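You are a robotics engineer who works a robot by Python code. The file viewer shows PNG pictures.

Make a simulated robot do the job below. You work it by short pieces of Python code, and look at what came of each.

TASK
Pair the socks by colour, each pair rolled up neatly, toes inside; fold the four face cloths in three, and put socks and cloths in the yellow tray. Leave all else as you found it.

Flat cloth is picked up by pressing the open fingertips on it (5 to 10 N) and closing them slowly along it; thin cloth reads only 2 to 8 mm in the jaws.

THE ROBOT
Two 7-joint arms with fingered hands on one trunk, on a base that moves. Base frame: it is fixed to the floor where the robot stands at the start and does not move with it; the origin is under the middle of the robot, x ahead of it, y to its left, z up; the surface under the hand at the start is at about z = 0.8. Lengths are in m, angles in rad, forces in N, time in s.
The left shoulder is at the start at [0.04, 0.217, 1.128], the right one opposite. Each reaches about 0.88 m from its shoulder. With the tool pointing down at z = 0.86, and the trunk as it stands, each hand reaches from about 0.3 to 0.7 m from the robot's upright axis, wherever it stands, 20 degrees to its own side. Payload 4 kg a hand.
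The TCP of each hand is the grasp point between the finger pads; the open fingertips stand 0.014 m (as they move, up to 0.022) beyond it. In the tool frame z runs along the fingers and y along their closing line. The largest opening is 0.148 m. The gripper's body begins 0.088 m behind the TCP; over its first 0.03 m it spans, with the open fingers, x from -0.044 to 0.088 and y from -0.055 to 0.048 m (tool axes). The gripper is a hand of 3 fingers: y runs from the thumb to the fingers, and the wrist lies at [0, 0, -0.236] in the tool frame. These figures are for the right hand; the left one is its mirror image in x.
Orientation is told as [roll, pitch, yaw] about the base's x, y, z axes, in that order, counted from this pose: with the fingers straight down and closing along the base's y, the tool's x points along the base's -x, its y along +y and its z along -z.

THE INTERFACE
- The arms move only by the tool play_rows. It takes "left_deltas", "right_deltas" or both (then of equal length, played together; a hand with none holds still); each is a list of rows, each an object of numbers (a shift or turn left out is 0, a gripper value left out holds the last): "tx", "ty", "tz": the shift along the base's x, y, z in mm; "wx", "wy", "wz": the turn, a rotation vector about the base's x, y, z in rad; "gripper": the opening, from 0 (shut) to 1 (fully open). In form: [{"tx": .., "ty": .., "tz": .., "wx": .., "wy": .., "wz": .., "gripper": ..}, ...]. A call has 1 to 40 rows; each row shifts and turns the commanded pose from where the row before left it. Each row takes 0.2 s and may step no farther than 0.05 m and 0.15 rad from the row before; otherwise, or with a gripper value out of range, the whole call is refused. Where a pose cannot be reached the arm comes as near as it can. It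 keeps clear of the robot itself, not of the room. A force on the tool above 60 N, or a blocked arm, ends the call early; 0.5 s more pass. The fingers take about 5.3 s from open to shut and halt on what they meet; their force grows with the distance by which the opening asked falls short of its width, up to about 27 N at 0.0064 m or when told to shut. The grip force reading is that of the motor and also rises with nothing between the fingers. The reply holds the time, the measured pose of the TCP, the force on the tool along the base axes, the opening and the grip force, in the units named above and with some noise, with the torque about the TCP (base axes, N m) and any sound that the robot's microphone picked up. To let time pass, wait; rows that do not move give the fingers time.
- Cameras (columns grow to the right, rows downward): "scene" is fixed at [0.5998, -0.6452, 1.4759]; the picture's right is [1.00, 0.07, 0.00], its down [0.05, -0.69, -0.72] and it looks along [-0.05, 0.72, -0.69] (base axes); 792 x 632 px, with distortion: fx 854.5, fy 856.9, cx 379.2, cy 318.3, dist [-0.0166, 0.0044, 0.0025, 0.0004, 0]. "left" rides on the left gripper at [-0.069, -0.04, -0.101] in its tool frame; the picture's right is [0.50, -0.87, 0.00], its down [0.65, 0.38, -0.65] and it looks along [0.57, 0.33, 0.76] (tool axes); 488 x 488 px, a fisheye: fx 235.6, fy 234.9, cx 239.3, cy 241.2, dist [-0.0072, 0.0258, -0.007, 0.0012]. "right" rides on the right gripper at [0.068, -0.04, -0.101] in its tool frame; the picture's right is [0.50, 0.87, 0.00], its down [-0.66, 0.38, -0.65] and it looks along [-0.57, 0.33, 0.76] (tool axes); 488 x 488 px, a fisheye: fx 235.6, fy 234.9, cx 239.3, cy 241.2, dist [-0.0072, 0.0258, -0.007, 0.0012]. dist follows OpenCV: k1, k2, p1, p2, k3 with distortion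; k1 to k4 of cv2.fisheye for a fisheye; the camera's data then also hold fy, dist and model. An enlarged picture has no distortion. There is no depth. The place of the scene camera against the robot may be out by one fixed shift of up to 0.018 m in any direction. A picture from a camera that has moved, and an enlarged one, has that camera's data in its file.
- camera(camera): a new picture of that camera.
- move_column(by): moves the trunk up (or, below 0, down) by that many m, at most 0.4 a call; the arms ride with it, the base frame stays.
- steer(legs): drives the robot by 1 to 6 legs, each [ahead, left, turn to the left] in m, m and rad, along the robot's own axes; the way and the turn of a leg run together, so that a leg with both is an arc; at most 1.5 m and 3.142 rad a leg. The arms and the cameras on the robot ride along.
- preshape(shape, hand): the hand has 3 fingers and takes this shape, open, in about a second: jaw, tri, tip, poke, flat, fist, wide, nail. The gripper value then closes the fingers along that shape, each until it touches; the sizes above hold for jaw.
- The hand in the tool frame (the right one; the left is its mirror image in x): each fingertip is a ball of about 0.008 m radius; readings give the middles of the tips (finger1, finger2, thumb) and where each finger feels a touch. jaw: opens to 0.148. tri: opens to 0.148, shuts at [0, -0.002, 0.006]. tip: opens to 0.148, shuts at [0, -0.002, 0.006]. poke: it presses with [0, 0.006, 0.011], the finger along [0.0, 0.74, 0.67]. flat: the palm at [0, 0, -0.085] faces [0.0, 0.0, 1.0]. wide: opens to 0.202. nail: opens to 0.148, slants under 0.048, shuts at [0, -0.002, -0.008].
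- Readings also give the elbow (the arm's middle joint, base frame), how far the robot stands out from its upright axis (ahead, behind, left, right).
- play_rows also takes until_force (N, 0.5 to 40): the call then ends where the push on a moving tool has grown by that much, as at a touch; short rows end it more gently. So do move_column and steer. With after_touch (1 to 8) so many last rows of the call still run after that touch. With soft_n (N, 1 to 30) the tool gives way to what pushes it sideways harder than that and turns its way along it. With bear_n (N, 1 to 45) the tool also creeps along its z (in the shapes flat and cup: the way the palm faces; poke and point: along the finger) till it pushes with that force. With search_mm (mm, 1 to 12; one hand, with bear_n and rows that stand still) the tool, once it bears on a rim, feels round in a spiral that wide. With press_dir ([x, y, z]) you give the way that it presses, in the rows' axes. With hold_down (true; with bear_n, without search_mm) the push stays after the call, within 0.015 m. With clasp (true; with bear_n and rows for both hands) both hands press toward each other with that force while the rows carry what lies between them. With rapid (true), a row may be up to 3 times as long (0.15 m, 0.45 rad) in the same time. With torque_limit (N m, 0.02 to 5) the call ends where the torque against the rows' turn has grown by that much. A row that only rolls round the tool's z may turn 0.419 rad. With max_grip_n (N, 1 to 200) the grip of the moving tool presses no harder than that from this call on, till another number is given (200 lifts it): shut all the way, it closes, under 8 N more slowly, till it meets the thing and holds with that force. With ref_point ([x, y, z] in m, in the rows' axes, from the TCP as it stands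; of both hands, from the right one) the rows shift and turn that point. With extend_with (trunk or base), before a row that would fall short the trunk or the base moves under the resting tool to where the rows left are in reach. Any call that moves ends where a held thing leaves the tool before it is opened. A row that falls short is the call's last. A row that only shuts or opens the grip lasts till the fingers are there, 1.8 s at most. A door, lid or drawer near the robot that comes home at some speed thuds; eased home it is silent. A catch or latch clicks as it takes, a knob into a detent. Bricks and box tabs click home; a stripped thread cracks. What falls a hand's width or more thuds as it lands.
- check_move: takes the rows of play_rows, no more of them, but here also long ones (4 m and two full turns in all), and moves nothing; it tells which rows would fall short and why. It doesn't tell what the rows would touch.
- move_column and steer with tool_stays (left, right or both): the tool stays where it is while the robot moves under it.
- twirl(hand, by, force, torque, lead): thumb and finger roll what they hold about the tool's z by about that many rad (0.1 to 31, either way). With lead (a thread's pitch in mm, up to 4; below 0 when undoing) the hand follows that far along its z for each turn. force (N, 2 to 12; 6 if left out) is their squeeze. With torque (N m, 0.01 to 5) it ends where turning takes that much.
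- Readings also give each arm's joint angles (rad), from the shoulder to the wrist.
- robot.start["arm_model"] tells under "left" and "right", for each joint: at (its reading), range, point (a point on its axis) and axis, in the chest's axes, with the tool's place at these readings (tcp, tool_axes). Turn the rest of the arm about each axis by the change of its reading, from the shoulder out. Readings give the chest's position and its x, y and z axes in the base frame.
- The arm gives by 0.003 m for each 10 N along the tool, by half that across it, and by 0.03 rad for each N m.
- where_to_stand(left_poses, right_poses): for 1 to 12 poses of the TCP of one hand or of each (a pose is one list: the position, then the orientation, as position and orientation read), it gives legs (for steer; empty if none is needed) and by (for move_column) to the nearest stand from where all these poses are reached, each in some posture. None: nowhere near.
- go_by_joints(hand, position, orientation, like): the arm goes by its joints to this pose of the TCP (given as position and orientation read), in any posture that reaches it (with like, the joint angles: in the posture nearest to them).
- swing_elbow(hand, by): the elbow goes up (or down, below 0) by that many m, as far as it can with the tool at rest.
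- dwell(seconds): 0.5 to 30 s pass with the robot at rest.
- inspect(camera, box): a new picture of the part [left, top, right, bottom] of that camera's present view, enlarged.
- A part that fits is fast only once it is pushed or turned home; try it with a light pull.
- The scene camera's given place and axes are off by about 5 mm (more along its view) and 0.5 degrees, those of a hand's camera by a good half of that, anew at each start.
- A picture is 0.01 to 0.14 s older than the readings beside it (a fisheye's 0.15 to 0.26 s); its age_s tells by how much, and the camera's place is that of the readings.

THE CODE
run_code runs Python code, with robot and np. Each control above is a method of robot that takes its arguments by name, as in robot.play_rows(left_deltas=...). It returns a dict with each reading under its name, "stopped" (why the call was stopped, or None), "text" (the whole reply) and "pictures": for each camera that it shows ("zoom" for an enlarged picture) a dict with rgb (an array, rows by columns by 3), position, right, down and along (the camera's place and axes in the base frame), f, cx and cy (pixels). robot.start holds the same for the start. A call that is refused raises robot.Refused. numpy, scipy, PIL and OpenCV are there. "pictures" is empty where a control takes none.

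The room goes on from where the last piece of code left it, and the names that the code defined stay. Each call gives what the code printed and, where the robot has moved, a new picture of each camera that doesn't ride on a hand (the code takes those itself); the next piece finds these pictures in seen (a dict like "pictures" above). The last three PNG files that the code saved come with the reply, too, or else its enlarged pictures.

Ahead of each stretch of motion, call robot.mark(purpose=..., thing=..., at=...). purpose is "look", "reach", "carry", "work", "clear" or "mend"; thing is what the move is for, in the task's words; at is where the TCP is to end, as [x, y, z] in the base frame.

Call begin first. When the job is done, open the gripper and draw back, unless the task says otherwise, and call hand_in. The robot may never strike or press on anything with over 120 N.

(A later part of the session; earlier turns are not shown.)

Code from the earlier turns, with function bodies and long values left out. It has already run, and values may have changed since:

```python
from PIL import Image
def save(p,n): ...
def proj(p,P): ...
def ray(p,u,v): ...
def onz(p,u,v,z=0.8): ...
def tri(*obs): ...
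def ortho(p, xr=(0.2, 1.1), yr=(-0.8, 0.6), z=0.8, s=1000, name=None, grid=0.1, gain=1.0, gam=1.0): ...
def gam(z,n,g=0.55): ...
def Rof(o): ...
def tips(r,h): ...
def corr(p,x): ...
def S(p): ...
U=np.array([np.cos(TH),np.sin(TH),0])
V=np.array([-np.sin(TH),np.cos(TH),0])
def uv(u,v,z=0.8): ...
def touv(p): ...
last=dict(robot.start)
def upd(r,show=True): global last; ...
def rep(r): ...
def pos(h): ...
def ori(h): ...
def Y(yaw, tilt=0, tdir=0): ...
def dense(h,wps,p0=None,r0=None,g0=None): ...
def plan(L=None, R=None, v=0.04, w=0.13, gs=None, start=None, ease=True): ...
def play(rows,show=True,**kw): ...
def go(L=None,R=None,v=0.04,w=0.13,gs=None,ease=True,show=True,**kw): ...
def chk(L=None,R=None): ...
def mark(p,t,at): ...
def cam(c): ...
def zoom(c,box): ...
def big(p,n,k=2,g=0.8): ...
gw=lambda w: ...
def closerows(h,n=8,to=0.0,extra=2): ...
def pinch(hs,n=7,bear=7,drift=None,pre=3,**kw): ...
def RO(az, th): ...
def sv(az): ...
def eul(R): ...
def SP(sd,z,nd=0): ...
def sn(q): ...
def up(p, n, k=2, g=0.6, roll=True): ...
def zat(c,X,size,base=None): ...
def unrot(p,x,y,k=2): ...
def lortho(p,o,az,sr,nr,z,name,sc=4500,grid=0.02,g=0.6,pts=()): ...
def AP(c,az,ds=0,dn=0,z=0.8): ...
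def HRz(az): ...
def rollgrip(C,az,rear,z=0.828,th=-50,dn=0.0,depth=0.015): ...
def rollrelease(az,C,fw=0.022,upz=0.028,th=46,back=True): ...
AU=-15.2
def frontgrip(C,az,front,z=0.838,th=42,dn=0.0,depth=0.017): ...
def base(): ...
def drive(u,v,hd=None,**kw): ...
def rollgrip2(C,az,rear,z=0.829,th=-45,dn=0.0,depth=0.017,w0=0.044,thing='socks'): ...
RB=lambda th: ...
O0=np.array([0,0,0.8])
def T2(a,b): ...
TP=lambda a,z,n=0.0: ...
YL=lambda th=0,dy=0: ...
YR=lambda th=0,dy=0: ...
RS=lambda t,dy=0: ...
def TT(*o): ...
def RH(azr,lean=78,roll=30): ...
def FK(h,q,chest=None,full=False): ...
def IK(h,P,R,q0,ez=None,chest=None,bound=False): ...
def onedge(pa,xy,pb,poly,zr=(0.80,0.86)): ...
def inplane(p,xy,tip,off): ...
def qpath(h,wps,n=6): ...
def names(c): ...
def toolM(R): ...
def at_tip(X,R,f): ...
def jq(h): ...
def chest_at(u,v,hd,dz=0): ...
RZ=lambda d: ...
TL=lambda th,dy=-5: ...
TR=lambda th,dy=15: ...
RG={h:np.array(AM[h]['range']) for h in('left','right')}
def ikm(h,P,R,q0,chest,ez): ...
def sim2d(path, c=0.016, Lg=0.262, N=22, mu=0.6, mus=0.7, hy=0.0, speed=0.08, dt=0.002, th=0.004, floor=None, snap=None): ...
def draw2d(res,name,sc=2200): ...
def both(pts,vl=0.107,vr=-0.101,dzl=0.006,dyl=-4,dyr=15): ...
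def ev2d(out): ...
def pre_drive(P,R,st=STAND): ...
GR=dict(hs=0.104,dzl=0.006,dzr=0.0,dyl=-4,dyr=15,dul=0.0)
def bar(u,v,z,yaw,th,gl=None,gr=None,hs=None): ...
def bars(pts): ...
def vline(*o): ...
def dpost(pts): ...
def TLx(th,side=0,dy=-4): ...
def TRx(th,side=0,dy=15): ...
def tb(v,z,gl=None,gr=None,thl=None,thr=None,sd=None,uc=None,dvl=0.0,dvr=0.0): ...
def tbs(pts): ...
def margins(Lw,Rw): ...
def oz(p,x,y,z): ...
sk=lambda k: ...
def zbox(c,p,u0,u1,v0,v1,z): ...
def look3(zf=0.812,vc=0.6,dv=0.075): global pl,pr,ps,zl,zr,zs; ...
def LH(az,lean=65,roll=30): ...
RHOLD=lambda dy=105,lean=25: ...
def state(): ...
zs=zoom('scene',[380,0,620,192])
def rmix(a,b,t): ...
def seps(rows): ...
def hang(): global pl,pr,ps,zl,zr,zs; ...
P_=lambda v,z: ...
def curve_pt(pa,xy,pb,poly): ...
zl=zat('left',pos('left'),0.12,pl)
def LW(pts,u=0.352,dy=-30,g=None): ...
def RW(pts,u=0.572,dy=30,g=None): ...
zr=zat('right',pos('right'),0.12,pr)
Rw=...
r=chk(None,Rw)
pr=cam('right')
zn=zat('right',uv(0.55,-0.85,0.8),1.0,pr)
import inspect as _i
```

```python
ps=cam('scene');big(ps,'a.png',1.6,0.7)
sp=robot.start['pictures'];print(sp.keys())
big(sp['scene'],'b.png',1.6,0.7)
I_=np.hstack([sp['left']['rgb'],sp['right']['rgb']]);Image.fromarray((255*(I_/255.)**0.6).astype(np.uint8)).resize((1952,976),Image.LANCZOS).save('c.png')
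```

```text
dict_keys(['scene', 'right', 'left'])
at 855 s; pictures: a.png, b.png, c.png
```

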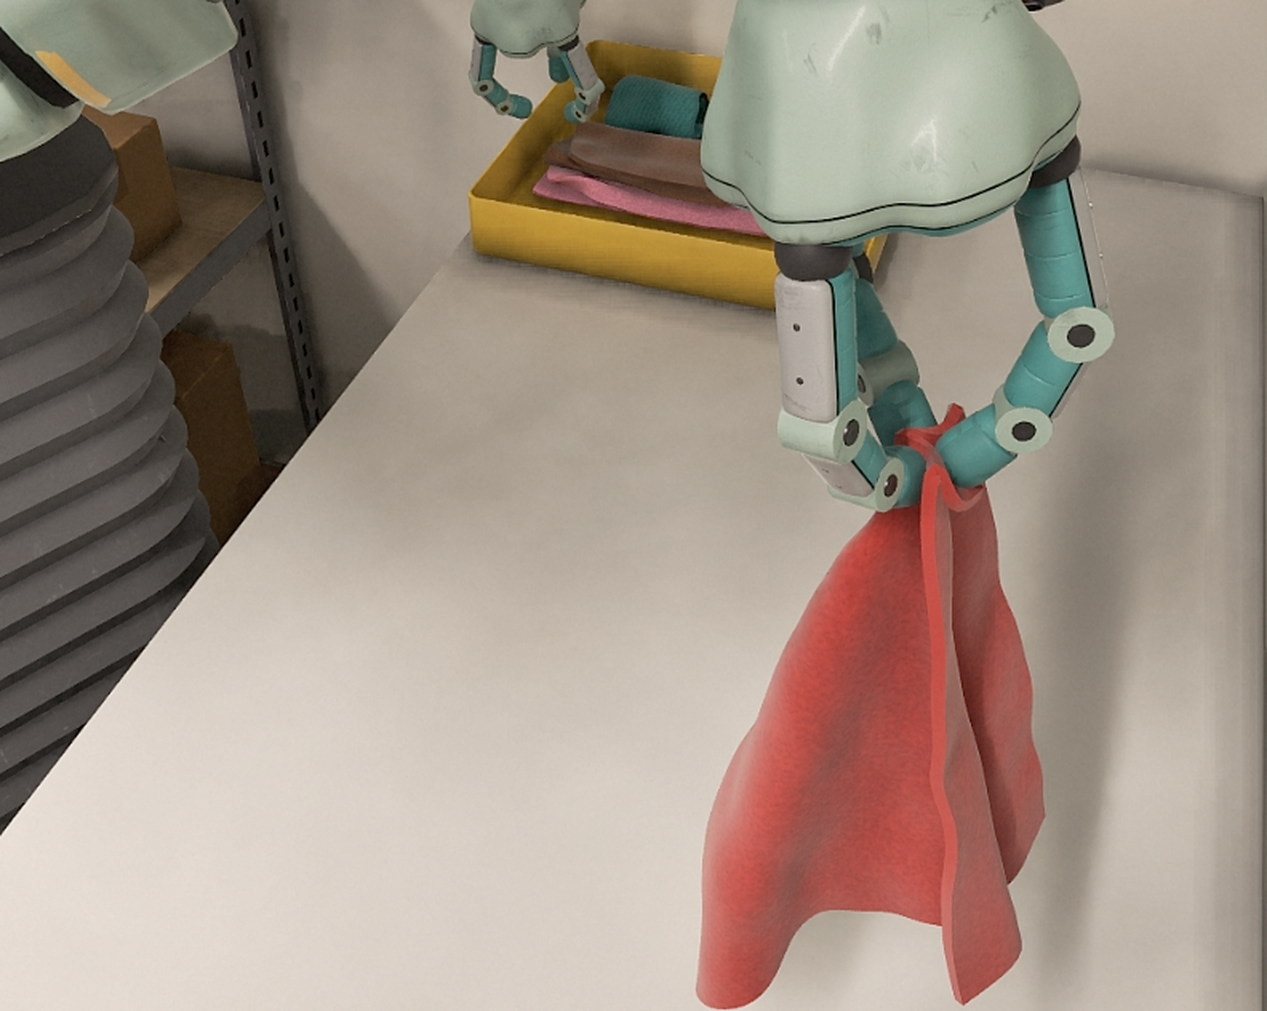

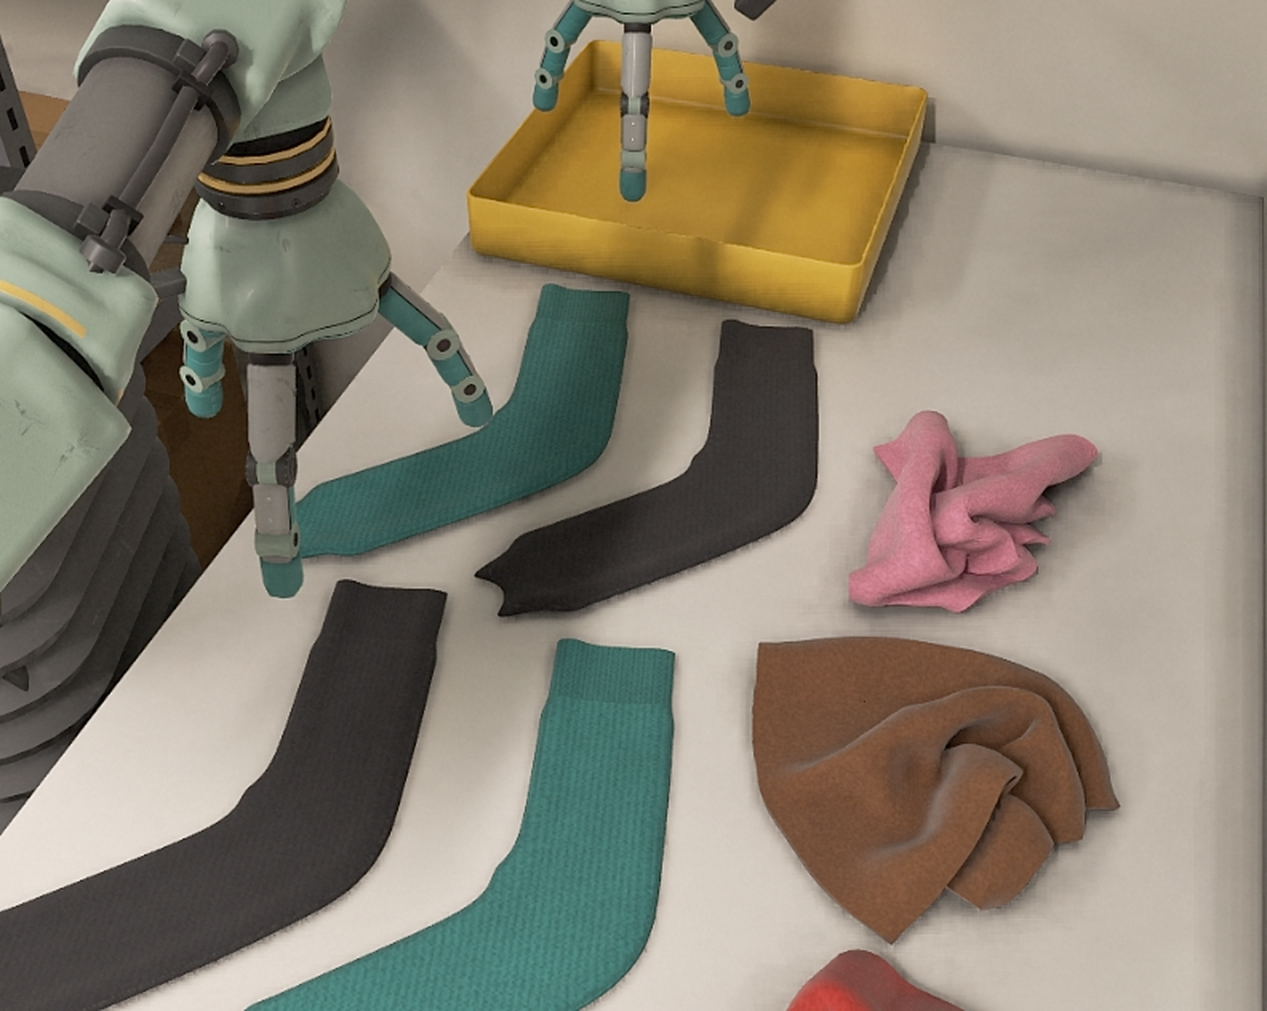

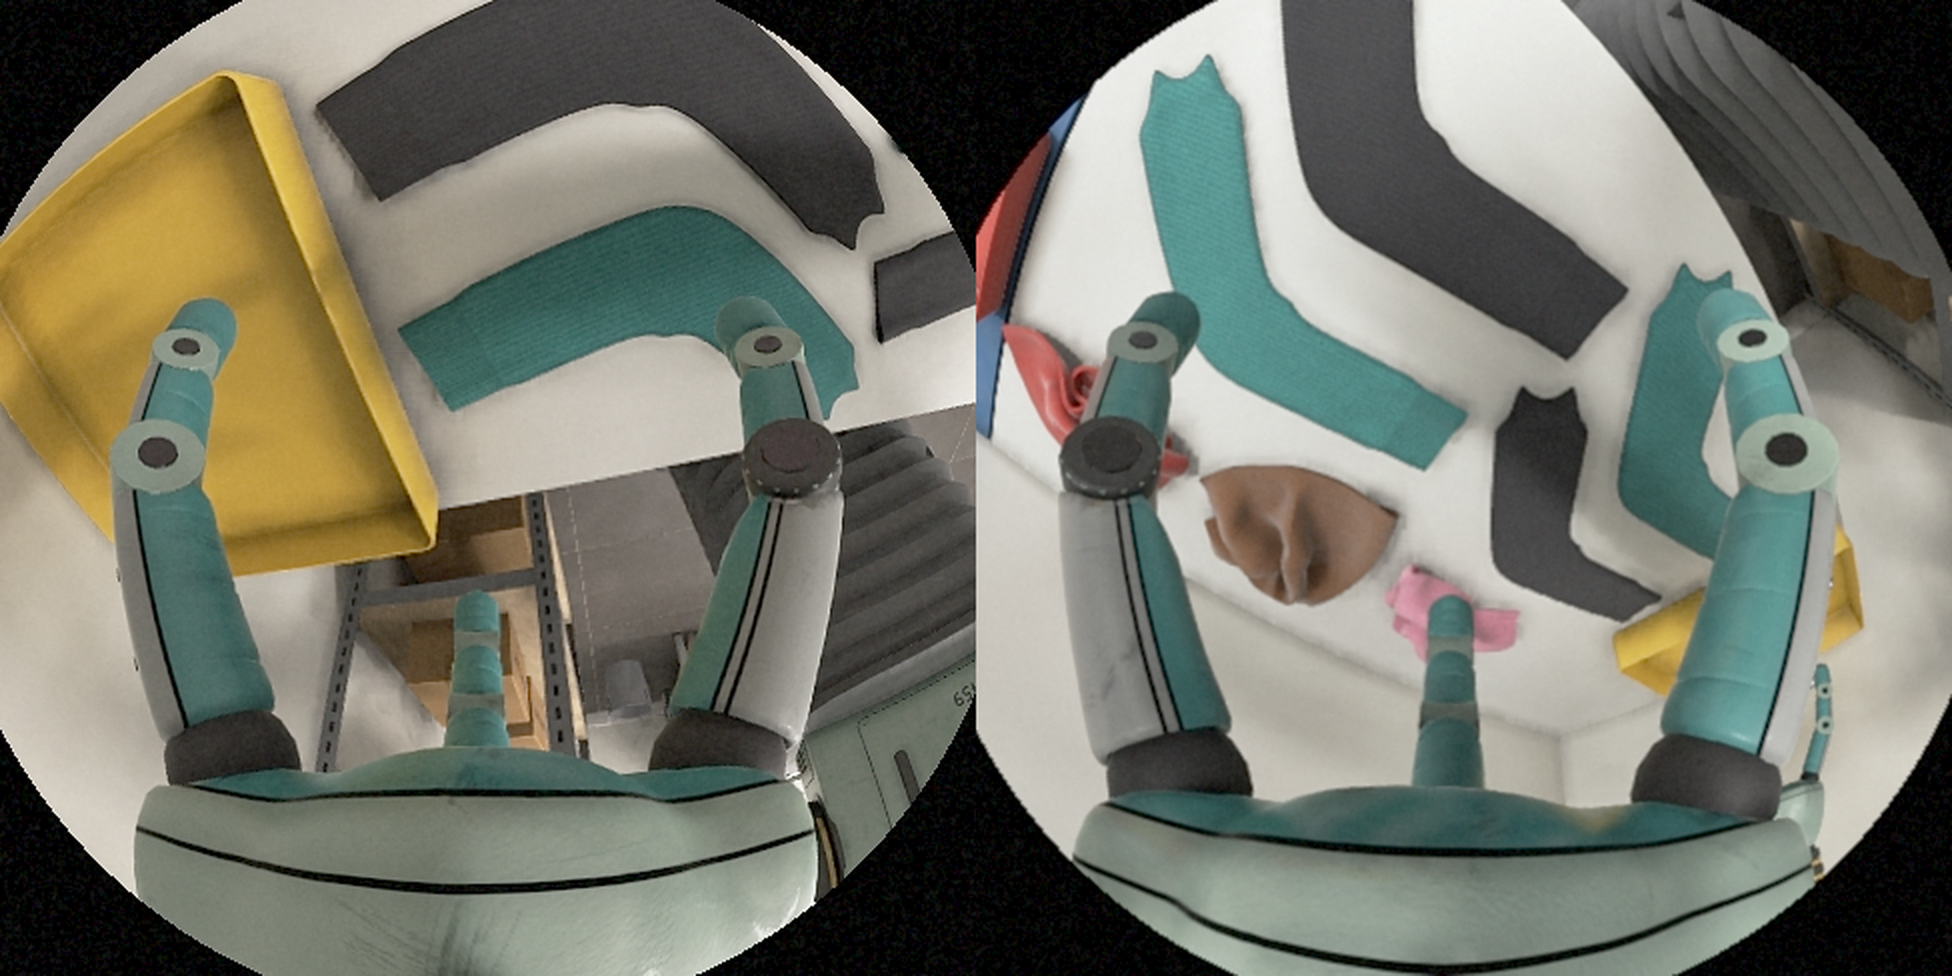

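```python
pl=cam('left');pr=cam('right')
up(pl,'a.png',k=2.4);up(pr,'b.png',k=2.4)
for c,p in(('l',pl),('r',pr)):print(c,touv(p['position']).round(3),np.round([np.dot(p['along'],U),np.dot(p['along'],V),p['along'][2]],2))
z=zat('right',uv(0.4,-1.0,0.82),0.6,pr);up(z,'c.png',k=2.4)
```

```text
l [0.283 0.524 1.042] [ 0.59  0.05 -0.81]
r [ 0.742 -0.074  1.31 ] [-0.01 -0.63 -0.77]
at 855 s; pictures: a.png, b.png, c.png
```

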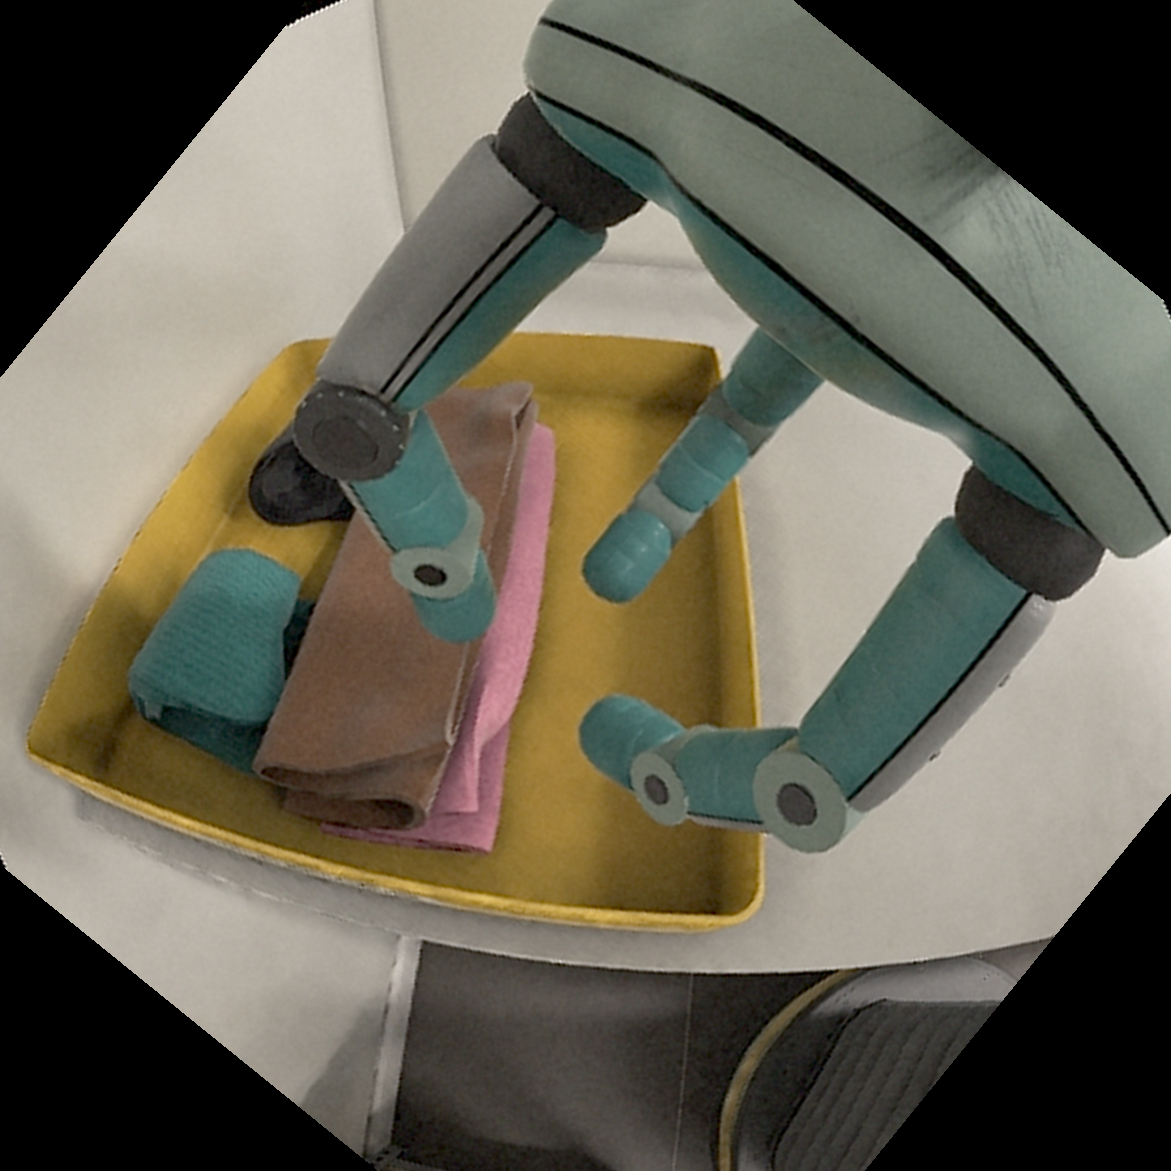

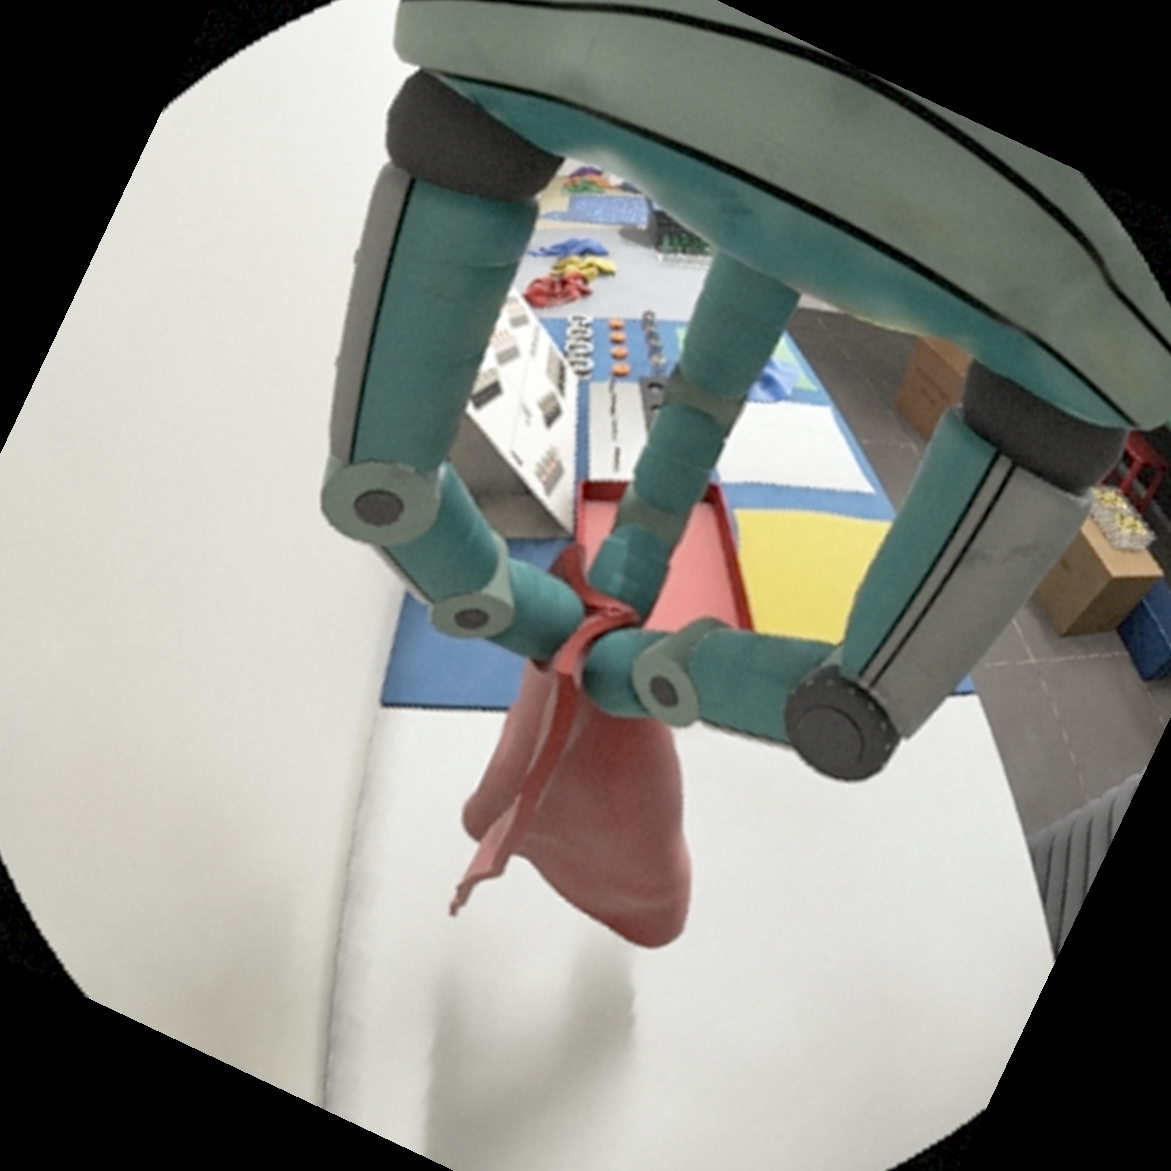

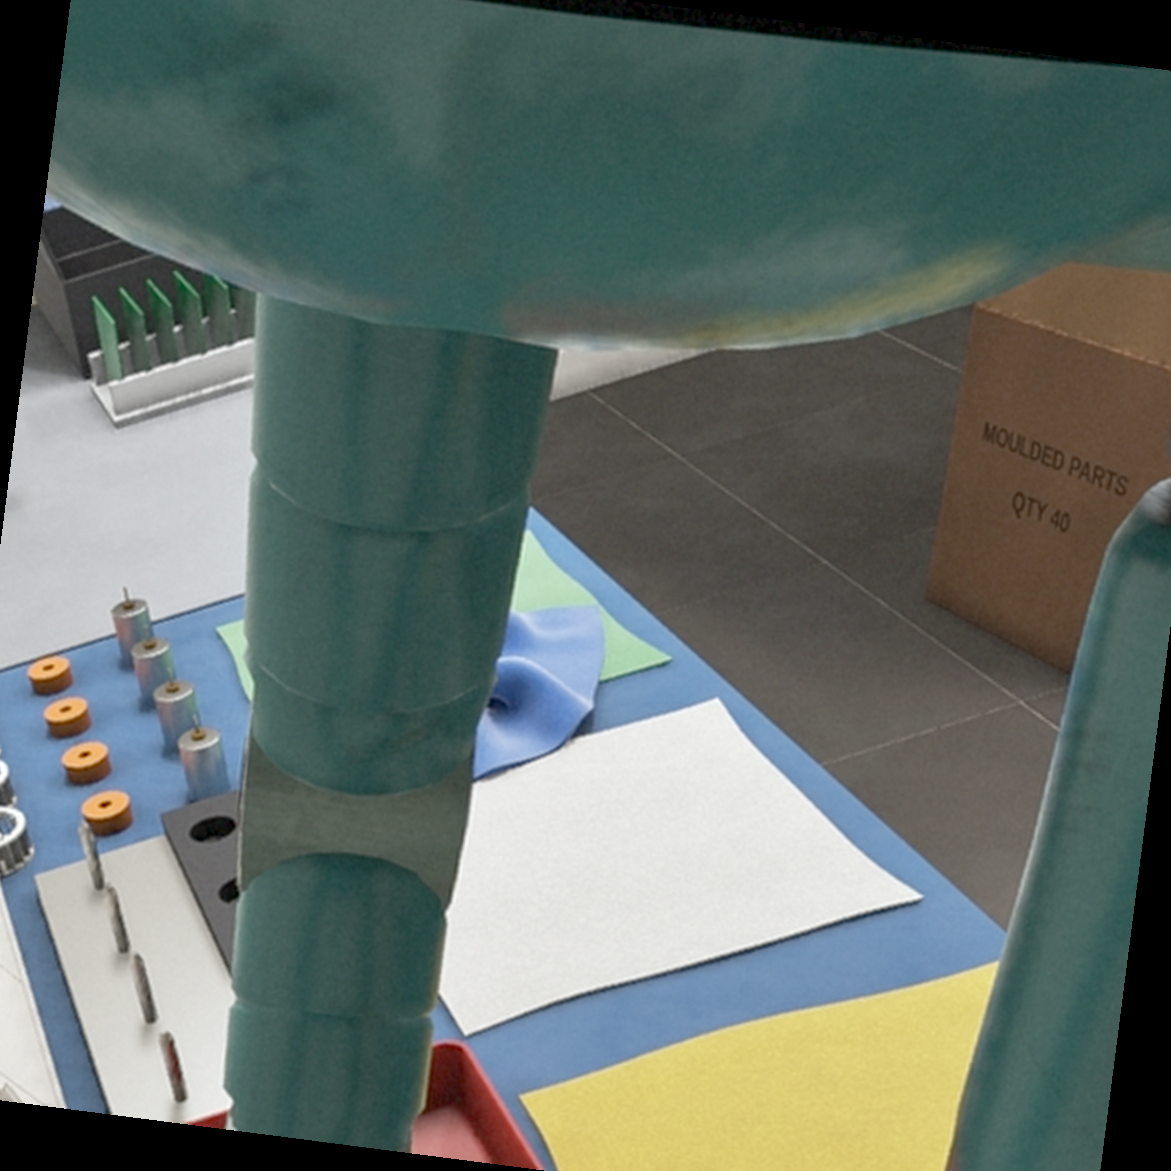

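```python
def sph(p,x,y,C,r):
    o=np.asarray(p['position']);d=ray(p,x,y);b=np.dot(d,C-o);c=np.dot(C-o,C-o)-r*r;s=b*b-c
    return [touv(o+d*(b+sg*np.sqrt(max(s,0)))).round(3) for sg in(-1,1)]
C=pos('right')
for r in(0.22,0.235,0.25,0.265):
    print(r,'B',sph(ps,960/1.6,1003/1.6,C,r),'A',sph(pr,*unrot(pr,453/1.2,912/1.2),C,r))
z=zoom('scene',[400,230,792,632]);big(z,'a.png',1.6,0.7)
z2=zat('right',uv(0.76,-0.15,1.0),0.3,pr);up(z2,'b.png',k=2.4)
```

```text
0.22 B [array([ 0.775, -0.359,  1.269]), array([ 0.797, -0.211,  1.002])] A [array([ 0.72 , -0.062,  1.407]), array([ 0.812, -0.11 ,  1.002])]
0.235 B [array([ 0.773, -0.369,  1.287]), array([ 0.799, -0.201,  0.984])] A [array([ 0.716, -0.06 ,  1.422]), array([ 0.816, -0.112,  0.987])]
0.25 B [array([ 0.772, -0.379,  1.304]), array([ 0.8  , -0.192,  0.967])] A [array([ 0.713, -0.059,  1.437]), array([ 0.819, -0.114,  0.972])]
0.265 B [array([ 0.77 , -0.388,  1.321]), array([ 0.802, -0.182,  0.95 ])] A [array([ 0.709, -0.057,  1.452]), array([ 0.822, -0.116,  0.956])]
at 855 s; pictures: a.png, b.png
```

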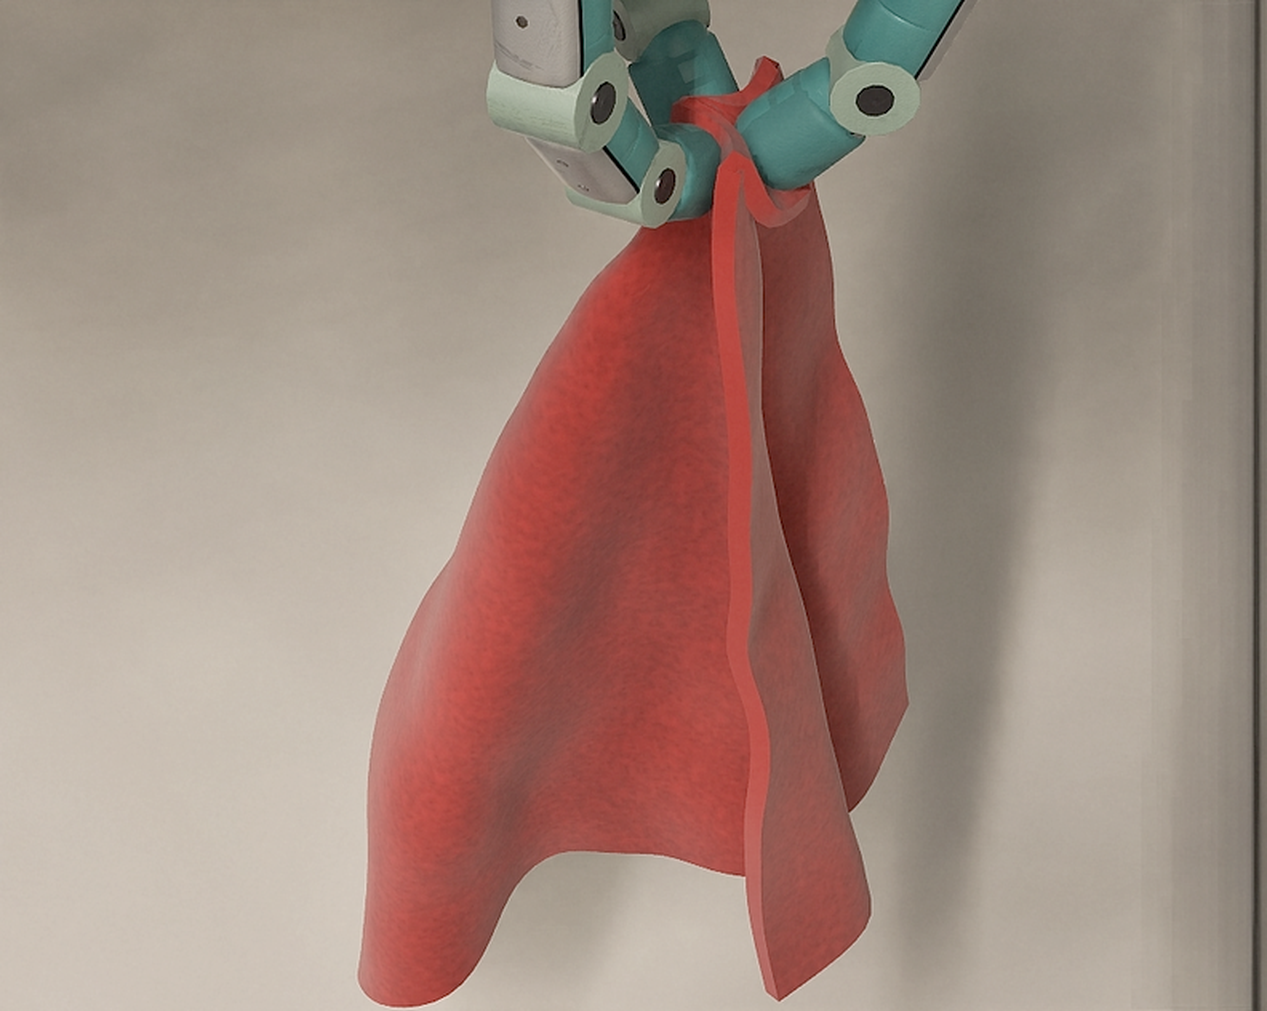

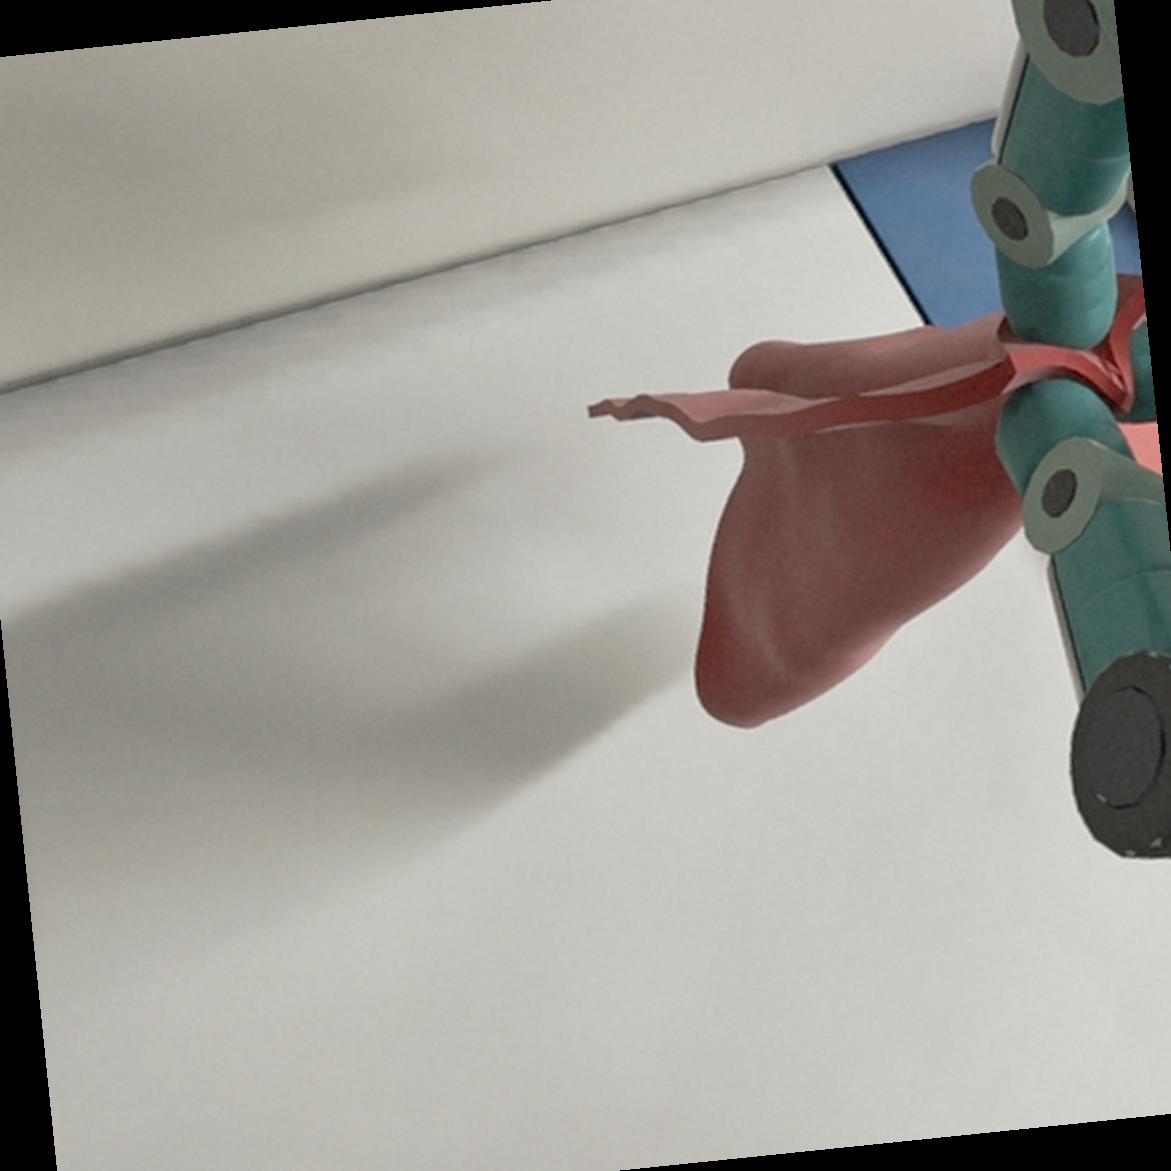

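```python
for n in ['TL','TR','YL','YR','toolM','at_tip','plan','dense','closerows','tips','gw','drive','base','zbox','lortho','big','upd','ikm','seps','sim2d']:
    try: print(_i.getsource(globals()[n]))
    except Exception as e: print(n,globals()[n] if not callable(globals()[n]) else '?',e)
A=TT((ps,1045/1.6,815/1.6),(pr,453/1.2,912/1.2))
print(np.linalg.norm(A-pos('right')))
print({k:v for k,v in GR.items()})
print([ (touv(t)-touv(pos('right'))).round(4) for t in tips('right')])
```

```text
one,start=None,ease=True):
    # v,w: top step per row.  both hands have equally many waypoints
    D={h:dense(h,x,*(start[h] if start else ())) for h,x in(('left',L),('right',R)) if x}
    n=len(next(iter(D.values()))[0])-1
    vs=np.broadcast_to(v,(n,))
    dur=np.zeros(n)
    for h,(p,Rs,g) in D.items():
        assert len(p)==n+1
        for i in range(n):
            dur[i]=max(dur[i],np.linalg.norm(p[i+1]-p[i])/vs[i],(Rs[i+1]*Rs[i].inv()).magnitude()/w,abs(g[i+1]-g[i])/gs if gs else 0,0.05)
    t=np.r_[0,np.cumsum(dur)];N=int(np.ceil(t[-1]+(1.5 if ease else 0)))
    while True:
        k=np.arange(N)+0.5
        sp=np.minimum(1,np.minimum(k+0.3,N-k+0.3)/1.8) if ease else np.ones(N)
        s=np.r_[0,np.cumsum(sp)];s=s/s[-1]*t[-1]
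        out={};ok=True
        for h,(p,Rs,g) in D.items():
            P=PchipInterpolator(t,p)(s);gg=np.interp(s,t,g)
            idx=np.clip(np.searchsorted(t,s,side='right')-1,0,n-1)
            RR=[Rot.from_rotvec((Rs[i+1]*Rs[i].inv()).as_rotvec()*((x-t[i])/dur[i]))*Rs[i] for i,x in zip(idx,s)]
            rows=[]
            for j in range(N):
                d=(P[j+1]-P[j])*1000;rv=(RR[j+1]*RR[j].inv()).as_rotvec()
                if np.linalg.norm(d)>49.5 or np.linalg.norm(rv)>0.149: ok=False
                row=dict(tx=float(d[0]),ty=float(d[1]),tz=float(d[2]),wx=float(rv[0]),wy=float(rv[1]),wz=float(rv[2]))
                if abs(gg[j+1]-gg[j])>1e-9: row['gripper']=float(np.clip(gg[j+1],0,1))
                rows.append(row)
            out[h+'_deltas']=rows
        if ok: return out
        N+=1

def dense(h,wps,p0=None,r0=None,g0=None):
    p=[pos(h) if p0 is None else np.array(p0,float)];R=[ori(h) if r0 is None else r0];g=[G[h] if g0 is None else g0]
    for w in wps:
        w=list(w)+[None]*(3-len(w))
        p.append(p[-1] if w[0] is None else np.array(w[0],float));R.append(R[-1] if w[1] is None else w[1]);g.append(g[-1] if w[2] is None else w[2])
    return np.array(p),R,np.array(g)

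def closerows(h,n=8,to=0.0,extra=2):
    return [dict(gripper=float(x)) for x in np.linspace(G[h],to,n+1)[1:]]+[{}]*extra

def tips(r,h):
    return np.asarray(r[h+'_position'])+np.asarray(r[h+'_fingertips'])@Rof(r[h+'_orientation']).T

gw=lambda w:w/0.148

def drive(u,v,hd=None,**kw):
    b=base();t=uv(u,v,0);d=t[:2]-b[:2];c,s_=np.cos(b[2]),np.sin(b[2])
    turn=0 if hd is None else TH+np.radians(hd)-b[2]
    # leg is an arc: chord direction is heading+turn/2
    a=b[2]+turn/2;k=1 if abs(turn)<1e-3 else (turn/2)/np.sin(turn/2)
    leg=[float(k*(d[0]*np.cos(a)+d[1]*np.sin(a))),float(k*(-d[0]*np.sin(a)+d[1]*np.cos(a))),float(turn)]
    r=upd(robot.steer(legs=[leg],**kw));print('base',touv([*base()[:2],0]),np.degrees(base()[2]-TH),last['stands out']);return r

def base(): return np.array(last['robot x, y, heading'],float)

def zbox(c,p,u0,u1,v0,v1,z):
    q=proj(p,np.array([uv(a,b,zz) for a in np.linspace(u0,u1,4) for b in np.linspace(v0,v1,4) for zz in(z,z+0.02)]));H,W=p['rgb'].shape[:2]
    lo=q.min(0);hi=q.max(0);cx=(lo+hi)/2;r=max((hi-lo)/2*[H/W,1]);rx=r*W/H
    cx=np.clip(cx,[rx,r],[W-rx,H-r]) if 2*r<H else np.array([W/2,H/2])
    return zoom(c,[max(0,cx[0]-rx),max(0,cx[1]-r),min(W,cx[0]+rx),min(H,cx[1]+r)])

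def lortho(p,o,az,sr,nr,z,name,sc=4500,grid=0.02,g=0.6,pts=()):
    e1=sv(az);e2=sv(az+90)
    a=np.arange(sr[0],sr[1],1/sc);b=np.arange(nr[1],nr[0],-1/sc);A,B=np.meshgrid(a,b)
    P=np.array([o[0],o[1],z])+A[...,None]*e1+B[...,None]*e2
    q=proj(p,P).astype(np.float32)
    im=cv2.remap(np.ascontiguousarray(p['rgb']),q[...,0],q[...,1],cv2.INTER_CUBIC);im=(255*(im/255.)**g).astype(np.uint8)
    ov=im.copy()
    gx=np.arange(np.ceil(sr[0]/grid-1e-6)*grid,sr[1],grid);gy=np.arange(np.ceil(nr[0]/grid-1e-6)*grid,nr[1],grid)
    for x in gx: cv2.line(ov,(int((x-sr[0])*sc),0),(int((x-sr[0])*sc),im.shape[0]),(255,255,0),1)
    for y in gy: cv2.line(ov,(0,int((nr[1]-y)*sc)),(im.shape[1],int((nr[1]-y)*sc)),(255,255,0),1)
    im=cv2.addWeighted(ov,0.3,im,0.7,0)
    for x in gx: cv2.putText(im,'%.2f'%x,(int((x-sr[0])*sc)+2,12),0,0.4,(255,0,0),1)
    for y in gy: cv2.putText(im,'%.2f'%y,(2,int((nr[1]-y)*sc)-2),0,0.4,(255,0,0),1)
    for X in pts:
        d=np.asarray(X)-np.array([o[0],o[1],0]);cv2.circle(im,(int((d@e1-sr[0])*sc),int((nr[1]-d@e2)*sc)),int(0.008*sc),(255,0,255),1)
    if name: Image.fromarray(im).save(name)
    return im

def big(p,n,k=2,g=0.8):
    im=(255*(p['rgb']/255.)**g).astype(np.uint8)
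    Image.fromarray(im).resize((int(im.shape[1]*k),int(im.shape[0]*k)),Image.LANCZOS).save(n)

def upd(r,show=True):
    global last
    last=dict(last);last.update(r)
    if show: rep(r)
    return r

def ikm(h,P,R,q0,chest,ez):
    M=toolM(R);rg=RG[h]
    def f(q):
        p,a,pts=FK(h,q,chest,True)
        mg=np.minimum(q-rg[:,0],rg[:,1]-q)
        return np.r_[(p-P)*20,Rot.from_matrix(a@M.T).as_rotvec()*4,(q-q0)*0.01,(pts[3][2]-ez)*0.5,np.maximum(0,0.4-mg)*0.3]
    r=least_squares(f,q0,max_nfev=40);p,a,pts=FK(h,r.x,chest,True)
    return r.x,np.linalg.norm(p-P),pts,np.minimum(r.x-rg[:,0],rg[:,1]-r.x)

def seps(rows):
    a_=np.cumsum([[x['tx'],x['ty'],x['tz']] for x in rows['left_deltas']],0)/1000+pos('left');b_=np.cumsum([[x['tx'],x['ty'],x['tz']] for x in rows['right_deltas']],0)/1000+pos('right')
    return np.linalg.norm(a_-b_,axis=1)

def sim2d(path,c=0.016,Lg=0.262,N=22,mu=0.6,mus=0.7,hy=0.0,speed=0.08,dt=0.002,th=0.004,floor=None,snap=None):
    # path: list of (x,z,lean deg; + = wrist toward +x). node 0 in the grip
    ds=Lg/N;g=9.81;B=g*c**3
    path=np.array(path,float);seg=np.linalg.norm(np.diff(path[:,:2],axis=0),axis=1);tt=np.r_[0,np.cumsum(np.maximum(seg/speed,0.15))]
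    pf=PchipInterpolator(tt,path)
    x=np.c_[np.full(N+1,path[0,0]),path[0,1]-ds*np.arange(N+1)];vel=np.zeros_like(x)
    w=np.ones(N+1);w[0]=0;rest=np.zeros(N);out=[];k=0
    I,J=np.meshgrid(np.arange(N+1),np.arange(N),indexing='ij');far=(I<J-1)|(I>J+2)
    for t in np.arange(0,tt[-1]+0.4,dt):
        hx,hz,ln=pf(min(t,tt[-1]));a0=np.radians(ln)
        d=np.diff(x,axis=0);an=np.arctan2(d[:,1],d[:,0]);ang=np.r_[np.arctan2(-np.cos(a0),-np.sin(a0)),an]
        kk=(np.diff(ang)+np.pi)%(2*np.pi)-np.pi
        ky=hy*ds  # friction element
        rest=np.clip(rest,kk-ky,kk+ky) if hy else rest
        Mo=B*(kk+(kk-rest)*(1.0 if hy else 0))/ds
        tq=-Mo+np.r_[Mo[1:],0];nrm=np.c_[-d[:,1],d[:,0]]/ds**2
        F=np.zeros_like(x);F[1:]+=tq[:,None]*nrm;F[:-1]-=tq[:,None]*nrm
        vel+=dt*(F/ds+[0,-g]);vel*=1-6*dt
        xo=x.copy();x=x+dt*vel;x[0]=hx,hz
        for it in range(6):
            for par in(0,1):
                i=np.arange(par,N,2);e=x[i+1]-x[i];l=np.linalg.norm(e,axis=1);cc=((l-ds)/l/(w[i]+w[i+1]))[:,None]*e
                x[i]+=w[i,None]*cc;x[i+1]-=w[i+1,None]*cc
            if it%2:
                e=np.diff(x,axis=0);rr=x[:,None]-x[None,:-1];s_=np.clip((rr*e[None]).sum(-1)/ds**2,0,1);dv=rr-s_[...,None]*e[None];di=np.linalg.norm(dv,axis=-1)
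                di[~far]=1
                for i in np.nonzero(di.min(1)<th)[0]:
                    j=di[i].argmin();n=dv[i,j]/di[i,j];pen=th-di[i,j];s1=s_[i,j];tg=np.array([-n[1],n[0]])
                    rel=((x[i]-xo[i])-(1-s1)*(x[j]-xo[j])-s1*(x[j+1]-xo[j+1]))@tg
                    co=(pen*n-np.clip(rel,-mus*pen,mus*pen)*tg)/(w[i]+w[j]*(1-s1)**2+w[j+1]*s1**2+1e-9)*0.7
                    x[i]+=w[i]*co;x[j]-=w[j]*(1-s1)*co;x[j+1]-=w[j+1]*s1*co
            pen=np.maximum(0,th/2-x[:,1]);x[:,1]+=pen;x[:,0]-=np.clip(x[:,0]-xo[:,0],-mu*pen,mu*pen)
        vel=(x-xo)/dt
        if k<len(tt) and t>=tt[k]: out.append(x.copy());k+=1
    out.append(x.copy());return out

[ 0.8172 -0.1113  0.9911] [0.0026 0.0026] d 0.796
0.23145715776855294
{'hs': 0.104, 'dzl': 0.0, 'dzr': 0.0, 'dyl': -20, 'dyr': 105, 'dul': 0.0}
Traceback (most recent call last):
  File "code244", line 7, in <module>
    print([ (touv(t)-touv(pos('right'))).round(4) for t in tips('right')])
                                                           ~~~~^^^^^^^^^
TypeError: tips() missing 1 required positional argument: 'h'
at 855 s; pictures: none, as the robot has not moved
```

```python
print([ (touv(t)-touv(pos('right'))).round(4) for t in tips(last,'right')])
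def azs(R):
    M=toolM(R);return [(round(np.degrees(np.arctan2(M[:,k]@V,M[:,k]@U))),round(M[2,k],2)) for k in range(3)]
print('now',azs(ori('right')))
for dy in(15,65,105):print(dy,azs(TR(0,dy)),azs(Y(44.8+dy)))
print('L',azs(TL(0,-20)),azs(LH(0,65,30)))
```

```text
[array([ 0.0091, -0.0004,  0.0003]), array([-0.0055, -0.0086, -0.0044]), array([-0.0062,  0.0085, -0.0044])]
now [(41, np.float64(0.19)), (-51, np.float64(0.19)), (-6, np.float64(-0.96))]
15 [(-15, np.float64(0.0)), (-105, np.float64(0.0)), (0, np.float64(-1.0))] [(-105, np.float64(0.0)), (165, np.float64(0.0)), (0, np.float64(-1.0))]
65 [(35, np.float64(0.0)), (-55, np.float64(0.0)), (0, np.float64(-1.0))] [(-55, np.float64(0.0)), (-145, np.float64(0.0)), (0, np.float64(-1.0))]
105 [(75, np.float64(0.0)), (-15, np.float64(0.0)), (0, np.float64(-1.0))] [(-15, np.float64(0.0)), (-105, np.float64(0.0)), (0, np.float64(-1.0))]
L [(10, np.float64(0.0)), (-80, np.float64(0.0)), (0, np.float64(-1.0))] [(0, np.float64(0.91)), (-90, np.float64(0.0)), (0, np.float64(-0.42))]
at 855 s; pictures: none, as the robot has not moved
```

```python
Rr=RHOLD(82,22)
Rw=[(uv(0.70,0.15,1.22),rmix(ori('right'),Rr,0.55),None),(uv(0.645,0.425,1.225),Rr,None)]
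Lw=[(uv(0.41,0.47,0.975),rmix(ori('left'),LH(0,46,30),0.5),gw(0.038)),(uv(0.475,0.40,0.99),LH(0,48,30),gw(0.04))]
margins(Lw,Rw);r=chk(Lw,Rw)
```

```text
l j2:0.36 d0.09 | j2:0.37 d0.09
   r j2:0.42 | j2:-0.01
every row is in reach
left fingertips at the last pose, as now bent (base frame): [[0.55, 0.252, 0.969], [0.579, 0.244, 1.003], [0.575, 0.286, 0.986]]
right fingertips at the last pose, as now bent (base frame): [[0.733, 0.232, 1.221], [0.726, 0.248, 1.222], [0.744, 0.247, 1.227]]
at 855 s; pictures: scene
```

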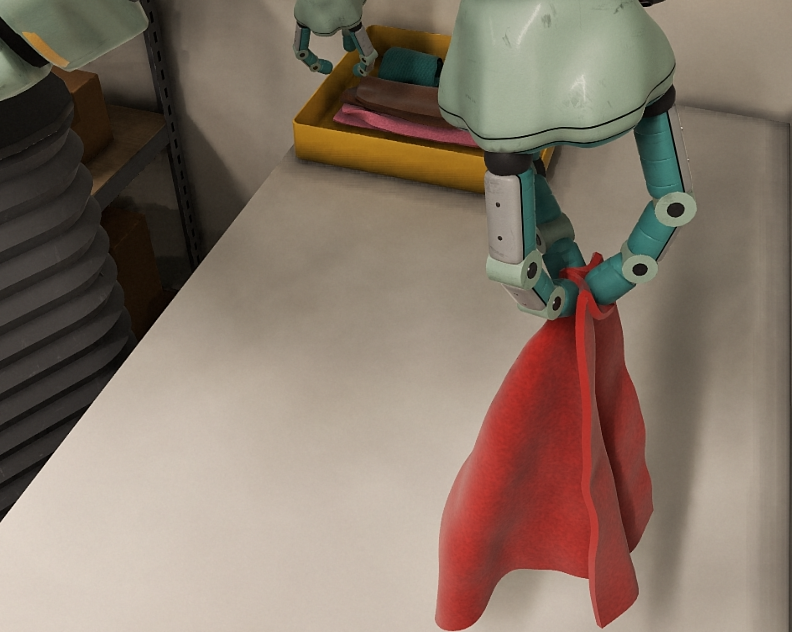

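```python
for P_,dy,ln,td in [((0.645,0.425,1.225),82,30,-138),((0.635,0.40,1.222),82,22,-138),((0.635,0.40,1.222),82,30,-138),((0.62,0.43,1.222),82,30,-138),((0.62,0.43,1.222),82,30,-110),((0.62,0.43,1.222),82,35,-125),((0.62,0.43,1.20),82,28,-125),((0.62,0.43,1.18),82,22,-125)]:
    R_=Y(44.8+dy,ln,AU+td);print(P_,dy,ln,td);margins(None,[(uv(0.70,0.15,1.22),rmix(ori('right'),R_,0.55),None),(uv(*P_),R_,None)])
print(RG['right'])
```

```text
(0.645, 0.425, 1.225) 82 30 -138
   r j2:0.44 | j2:0.08
(0.635, 0.4, 1.222) 82 22 -138
   r j2:0.42 | j2:0.08
(0.635, 0.4, 1.222) 82 30 -138
   r j2:0.44 | j2:0.15
(0.62, 0.43, 1.222) 82 30 -138
   r j2:0.44 | j2:0.07
(0.62, 0.43, 1.222) 82 30 -110
   r j2:0.43 | j2:0.15
(0.62, 0.43, 1.222) 82 35 -125
   r j2:0.44 | j2:0.17
(0.62, 0.43, 1.2) 82 28 -125
   r j2:0.43 | j2:0.12
(0.62, 0.43, 1.18) 82 22 -125
   r j2:0.42 | j2:0.07
[[-1.15192  2.96706]
 [-0.40143  2.56563]
 [-2.56563  2.56563]
 [ 0.03491  2.51327]
 [-2.86234  2.86234]
 [-2.86234  2.86234]
 [-3.00197  3.00197]]
at 855 s; pictures: none, as the robot has not moved
```

```python
Rr=Y(44.8+82,28,AU-118)
Rw=[(uv(0.70,0.15,1.22),rmix(ori('right'),Rr,0.55),None),(uv(0.635,0.415,1.222),Rr,None)]
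margins(Lw,Rw)
mark('carry','red face cloth',Rw[-1][0])
r=go(Lw,Rw,v=0.04,w=0.11)
def meet(c=(0.6,0.39,1.03)):
    global pl,pr,ps,zl,zr,zs
    state();pl=cam('left');pr=cam('right');ps=cam('scene')
    zs=zat('scene',uv(*c),0.42,ps);big(zs,'a.png',1.3,0.6)
    zl=zat('left',uv(*c),0.3,pl);up(zl,'b.png',g=0.5);zr=zat('right',uv(*c),0.3,pr);up(zr,'c.png',g=0.5)
meet()
```

```text
l j2:0.36 d0.09 | j2:0.37 d0.09
   r j2:0.43 | j2:0.15
t=859.2 stop=None
 l p=[0.5627, 0.2608, 0.9902] o=[0.0, 0.84, 2.87] F=[-1.1, 0.7, 1.6] w=0.0382 gf=0.1
 r p=[0.7213, 0.2337, 1.2225] o=[-0.48, -0.08, 2.23] F=[3.0, -1.0, -0.5] w=0.0185 gf=27.3 | left joints allow a turn about the tool's z of: [6.283, -1.745] ; right joints allow a turn about the tool's z of: [2.967, -2.967] ; stops so far: 1
L [0.475 0.399 0.99 ] R [0.635 0.415 1.222] post 0.075 [ 1.52  0.03 -1.58  1.52 -2.31  0.95  1.92] [-0.82  2.41  1.05  1.21 -1.73  1.59  0.09]
at 864 s; pictures: scene, a.png, b.png, c.png
```

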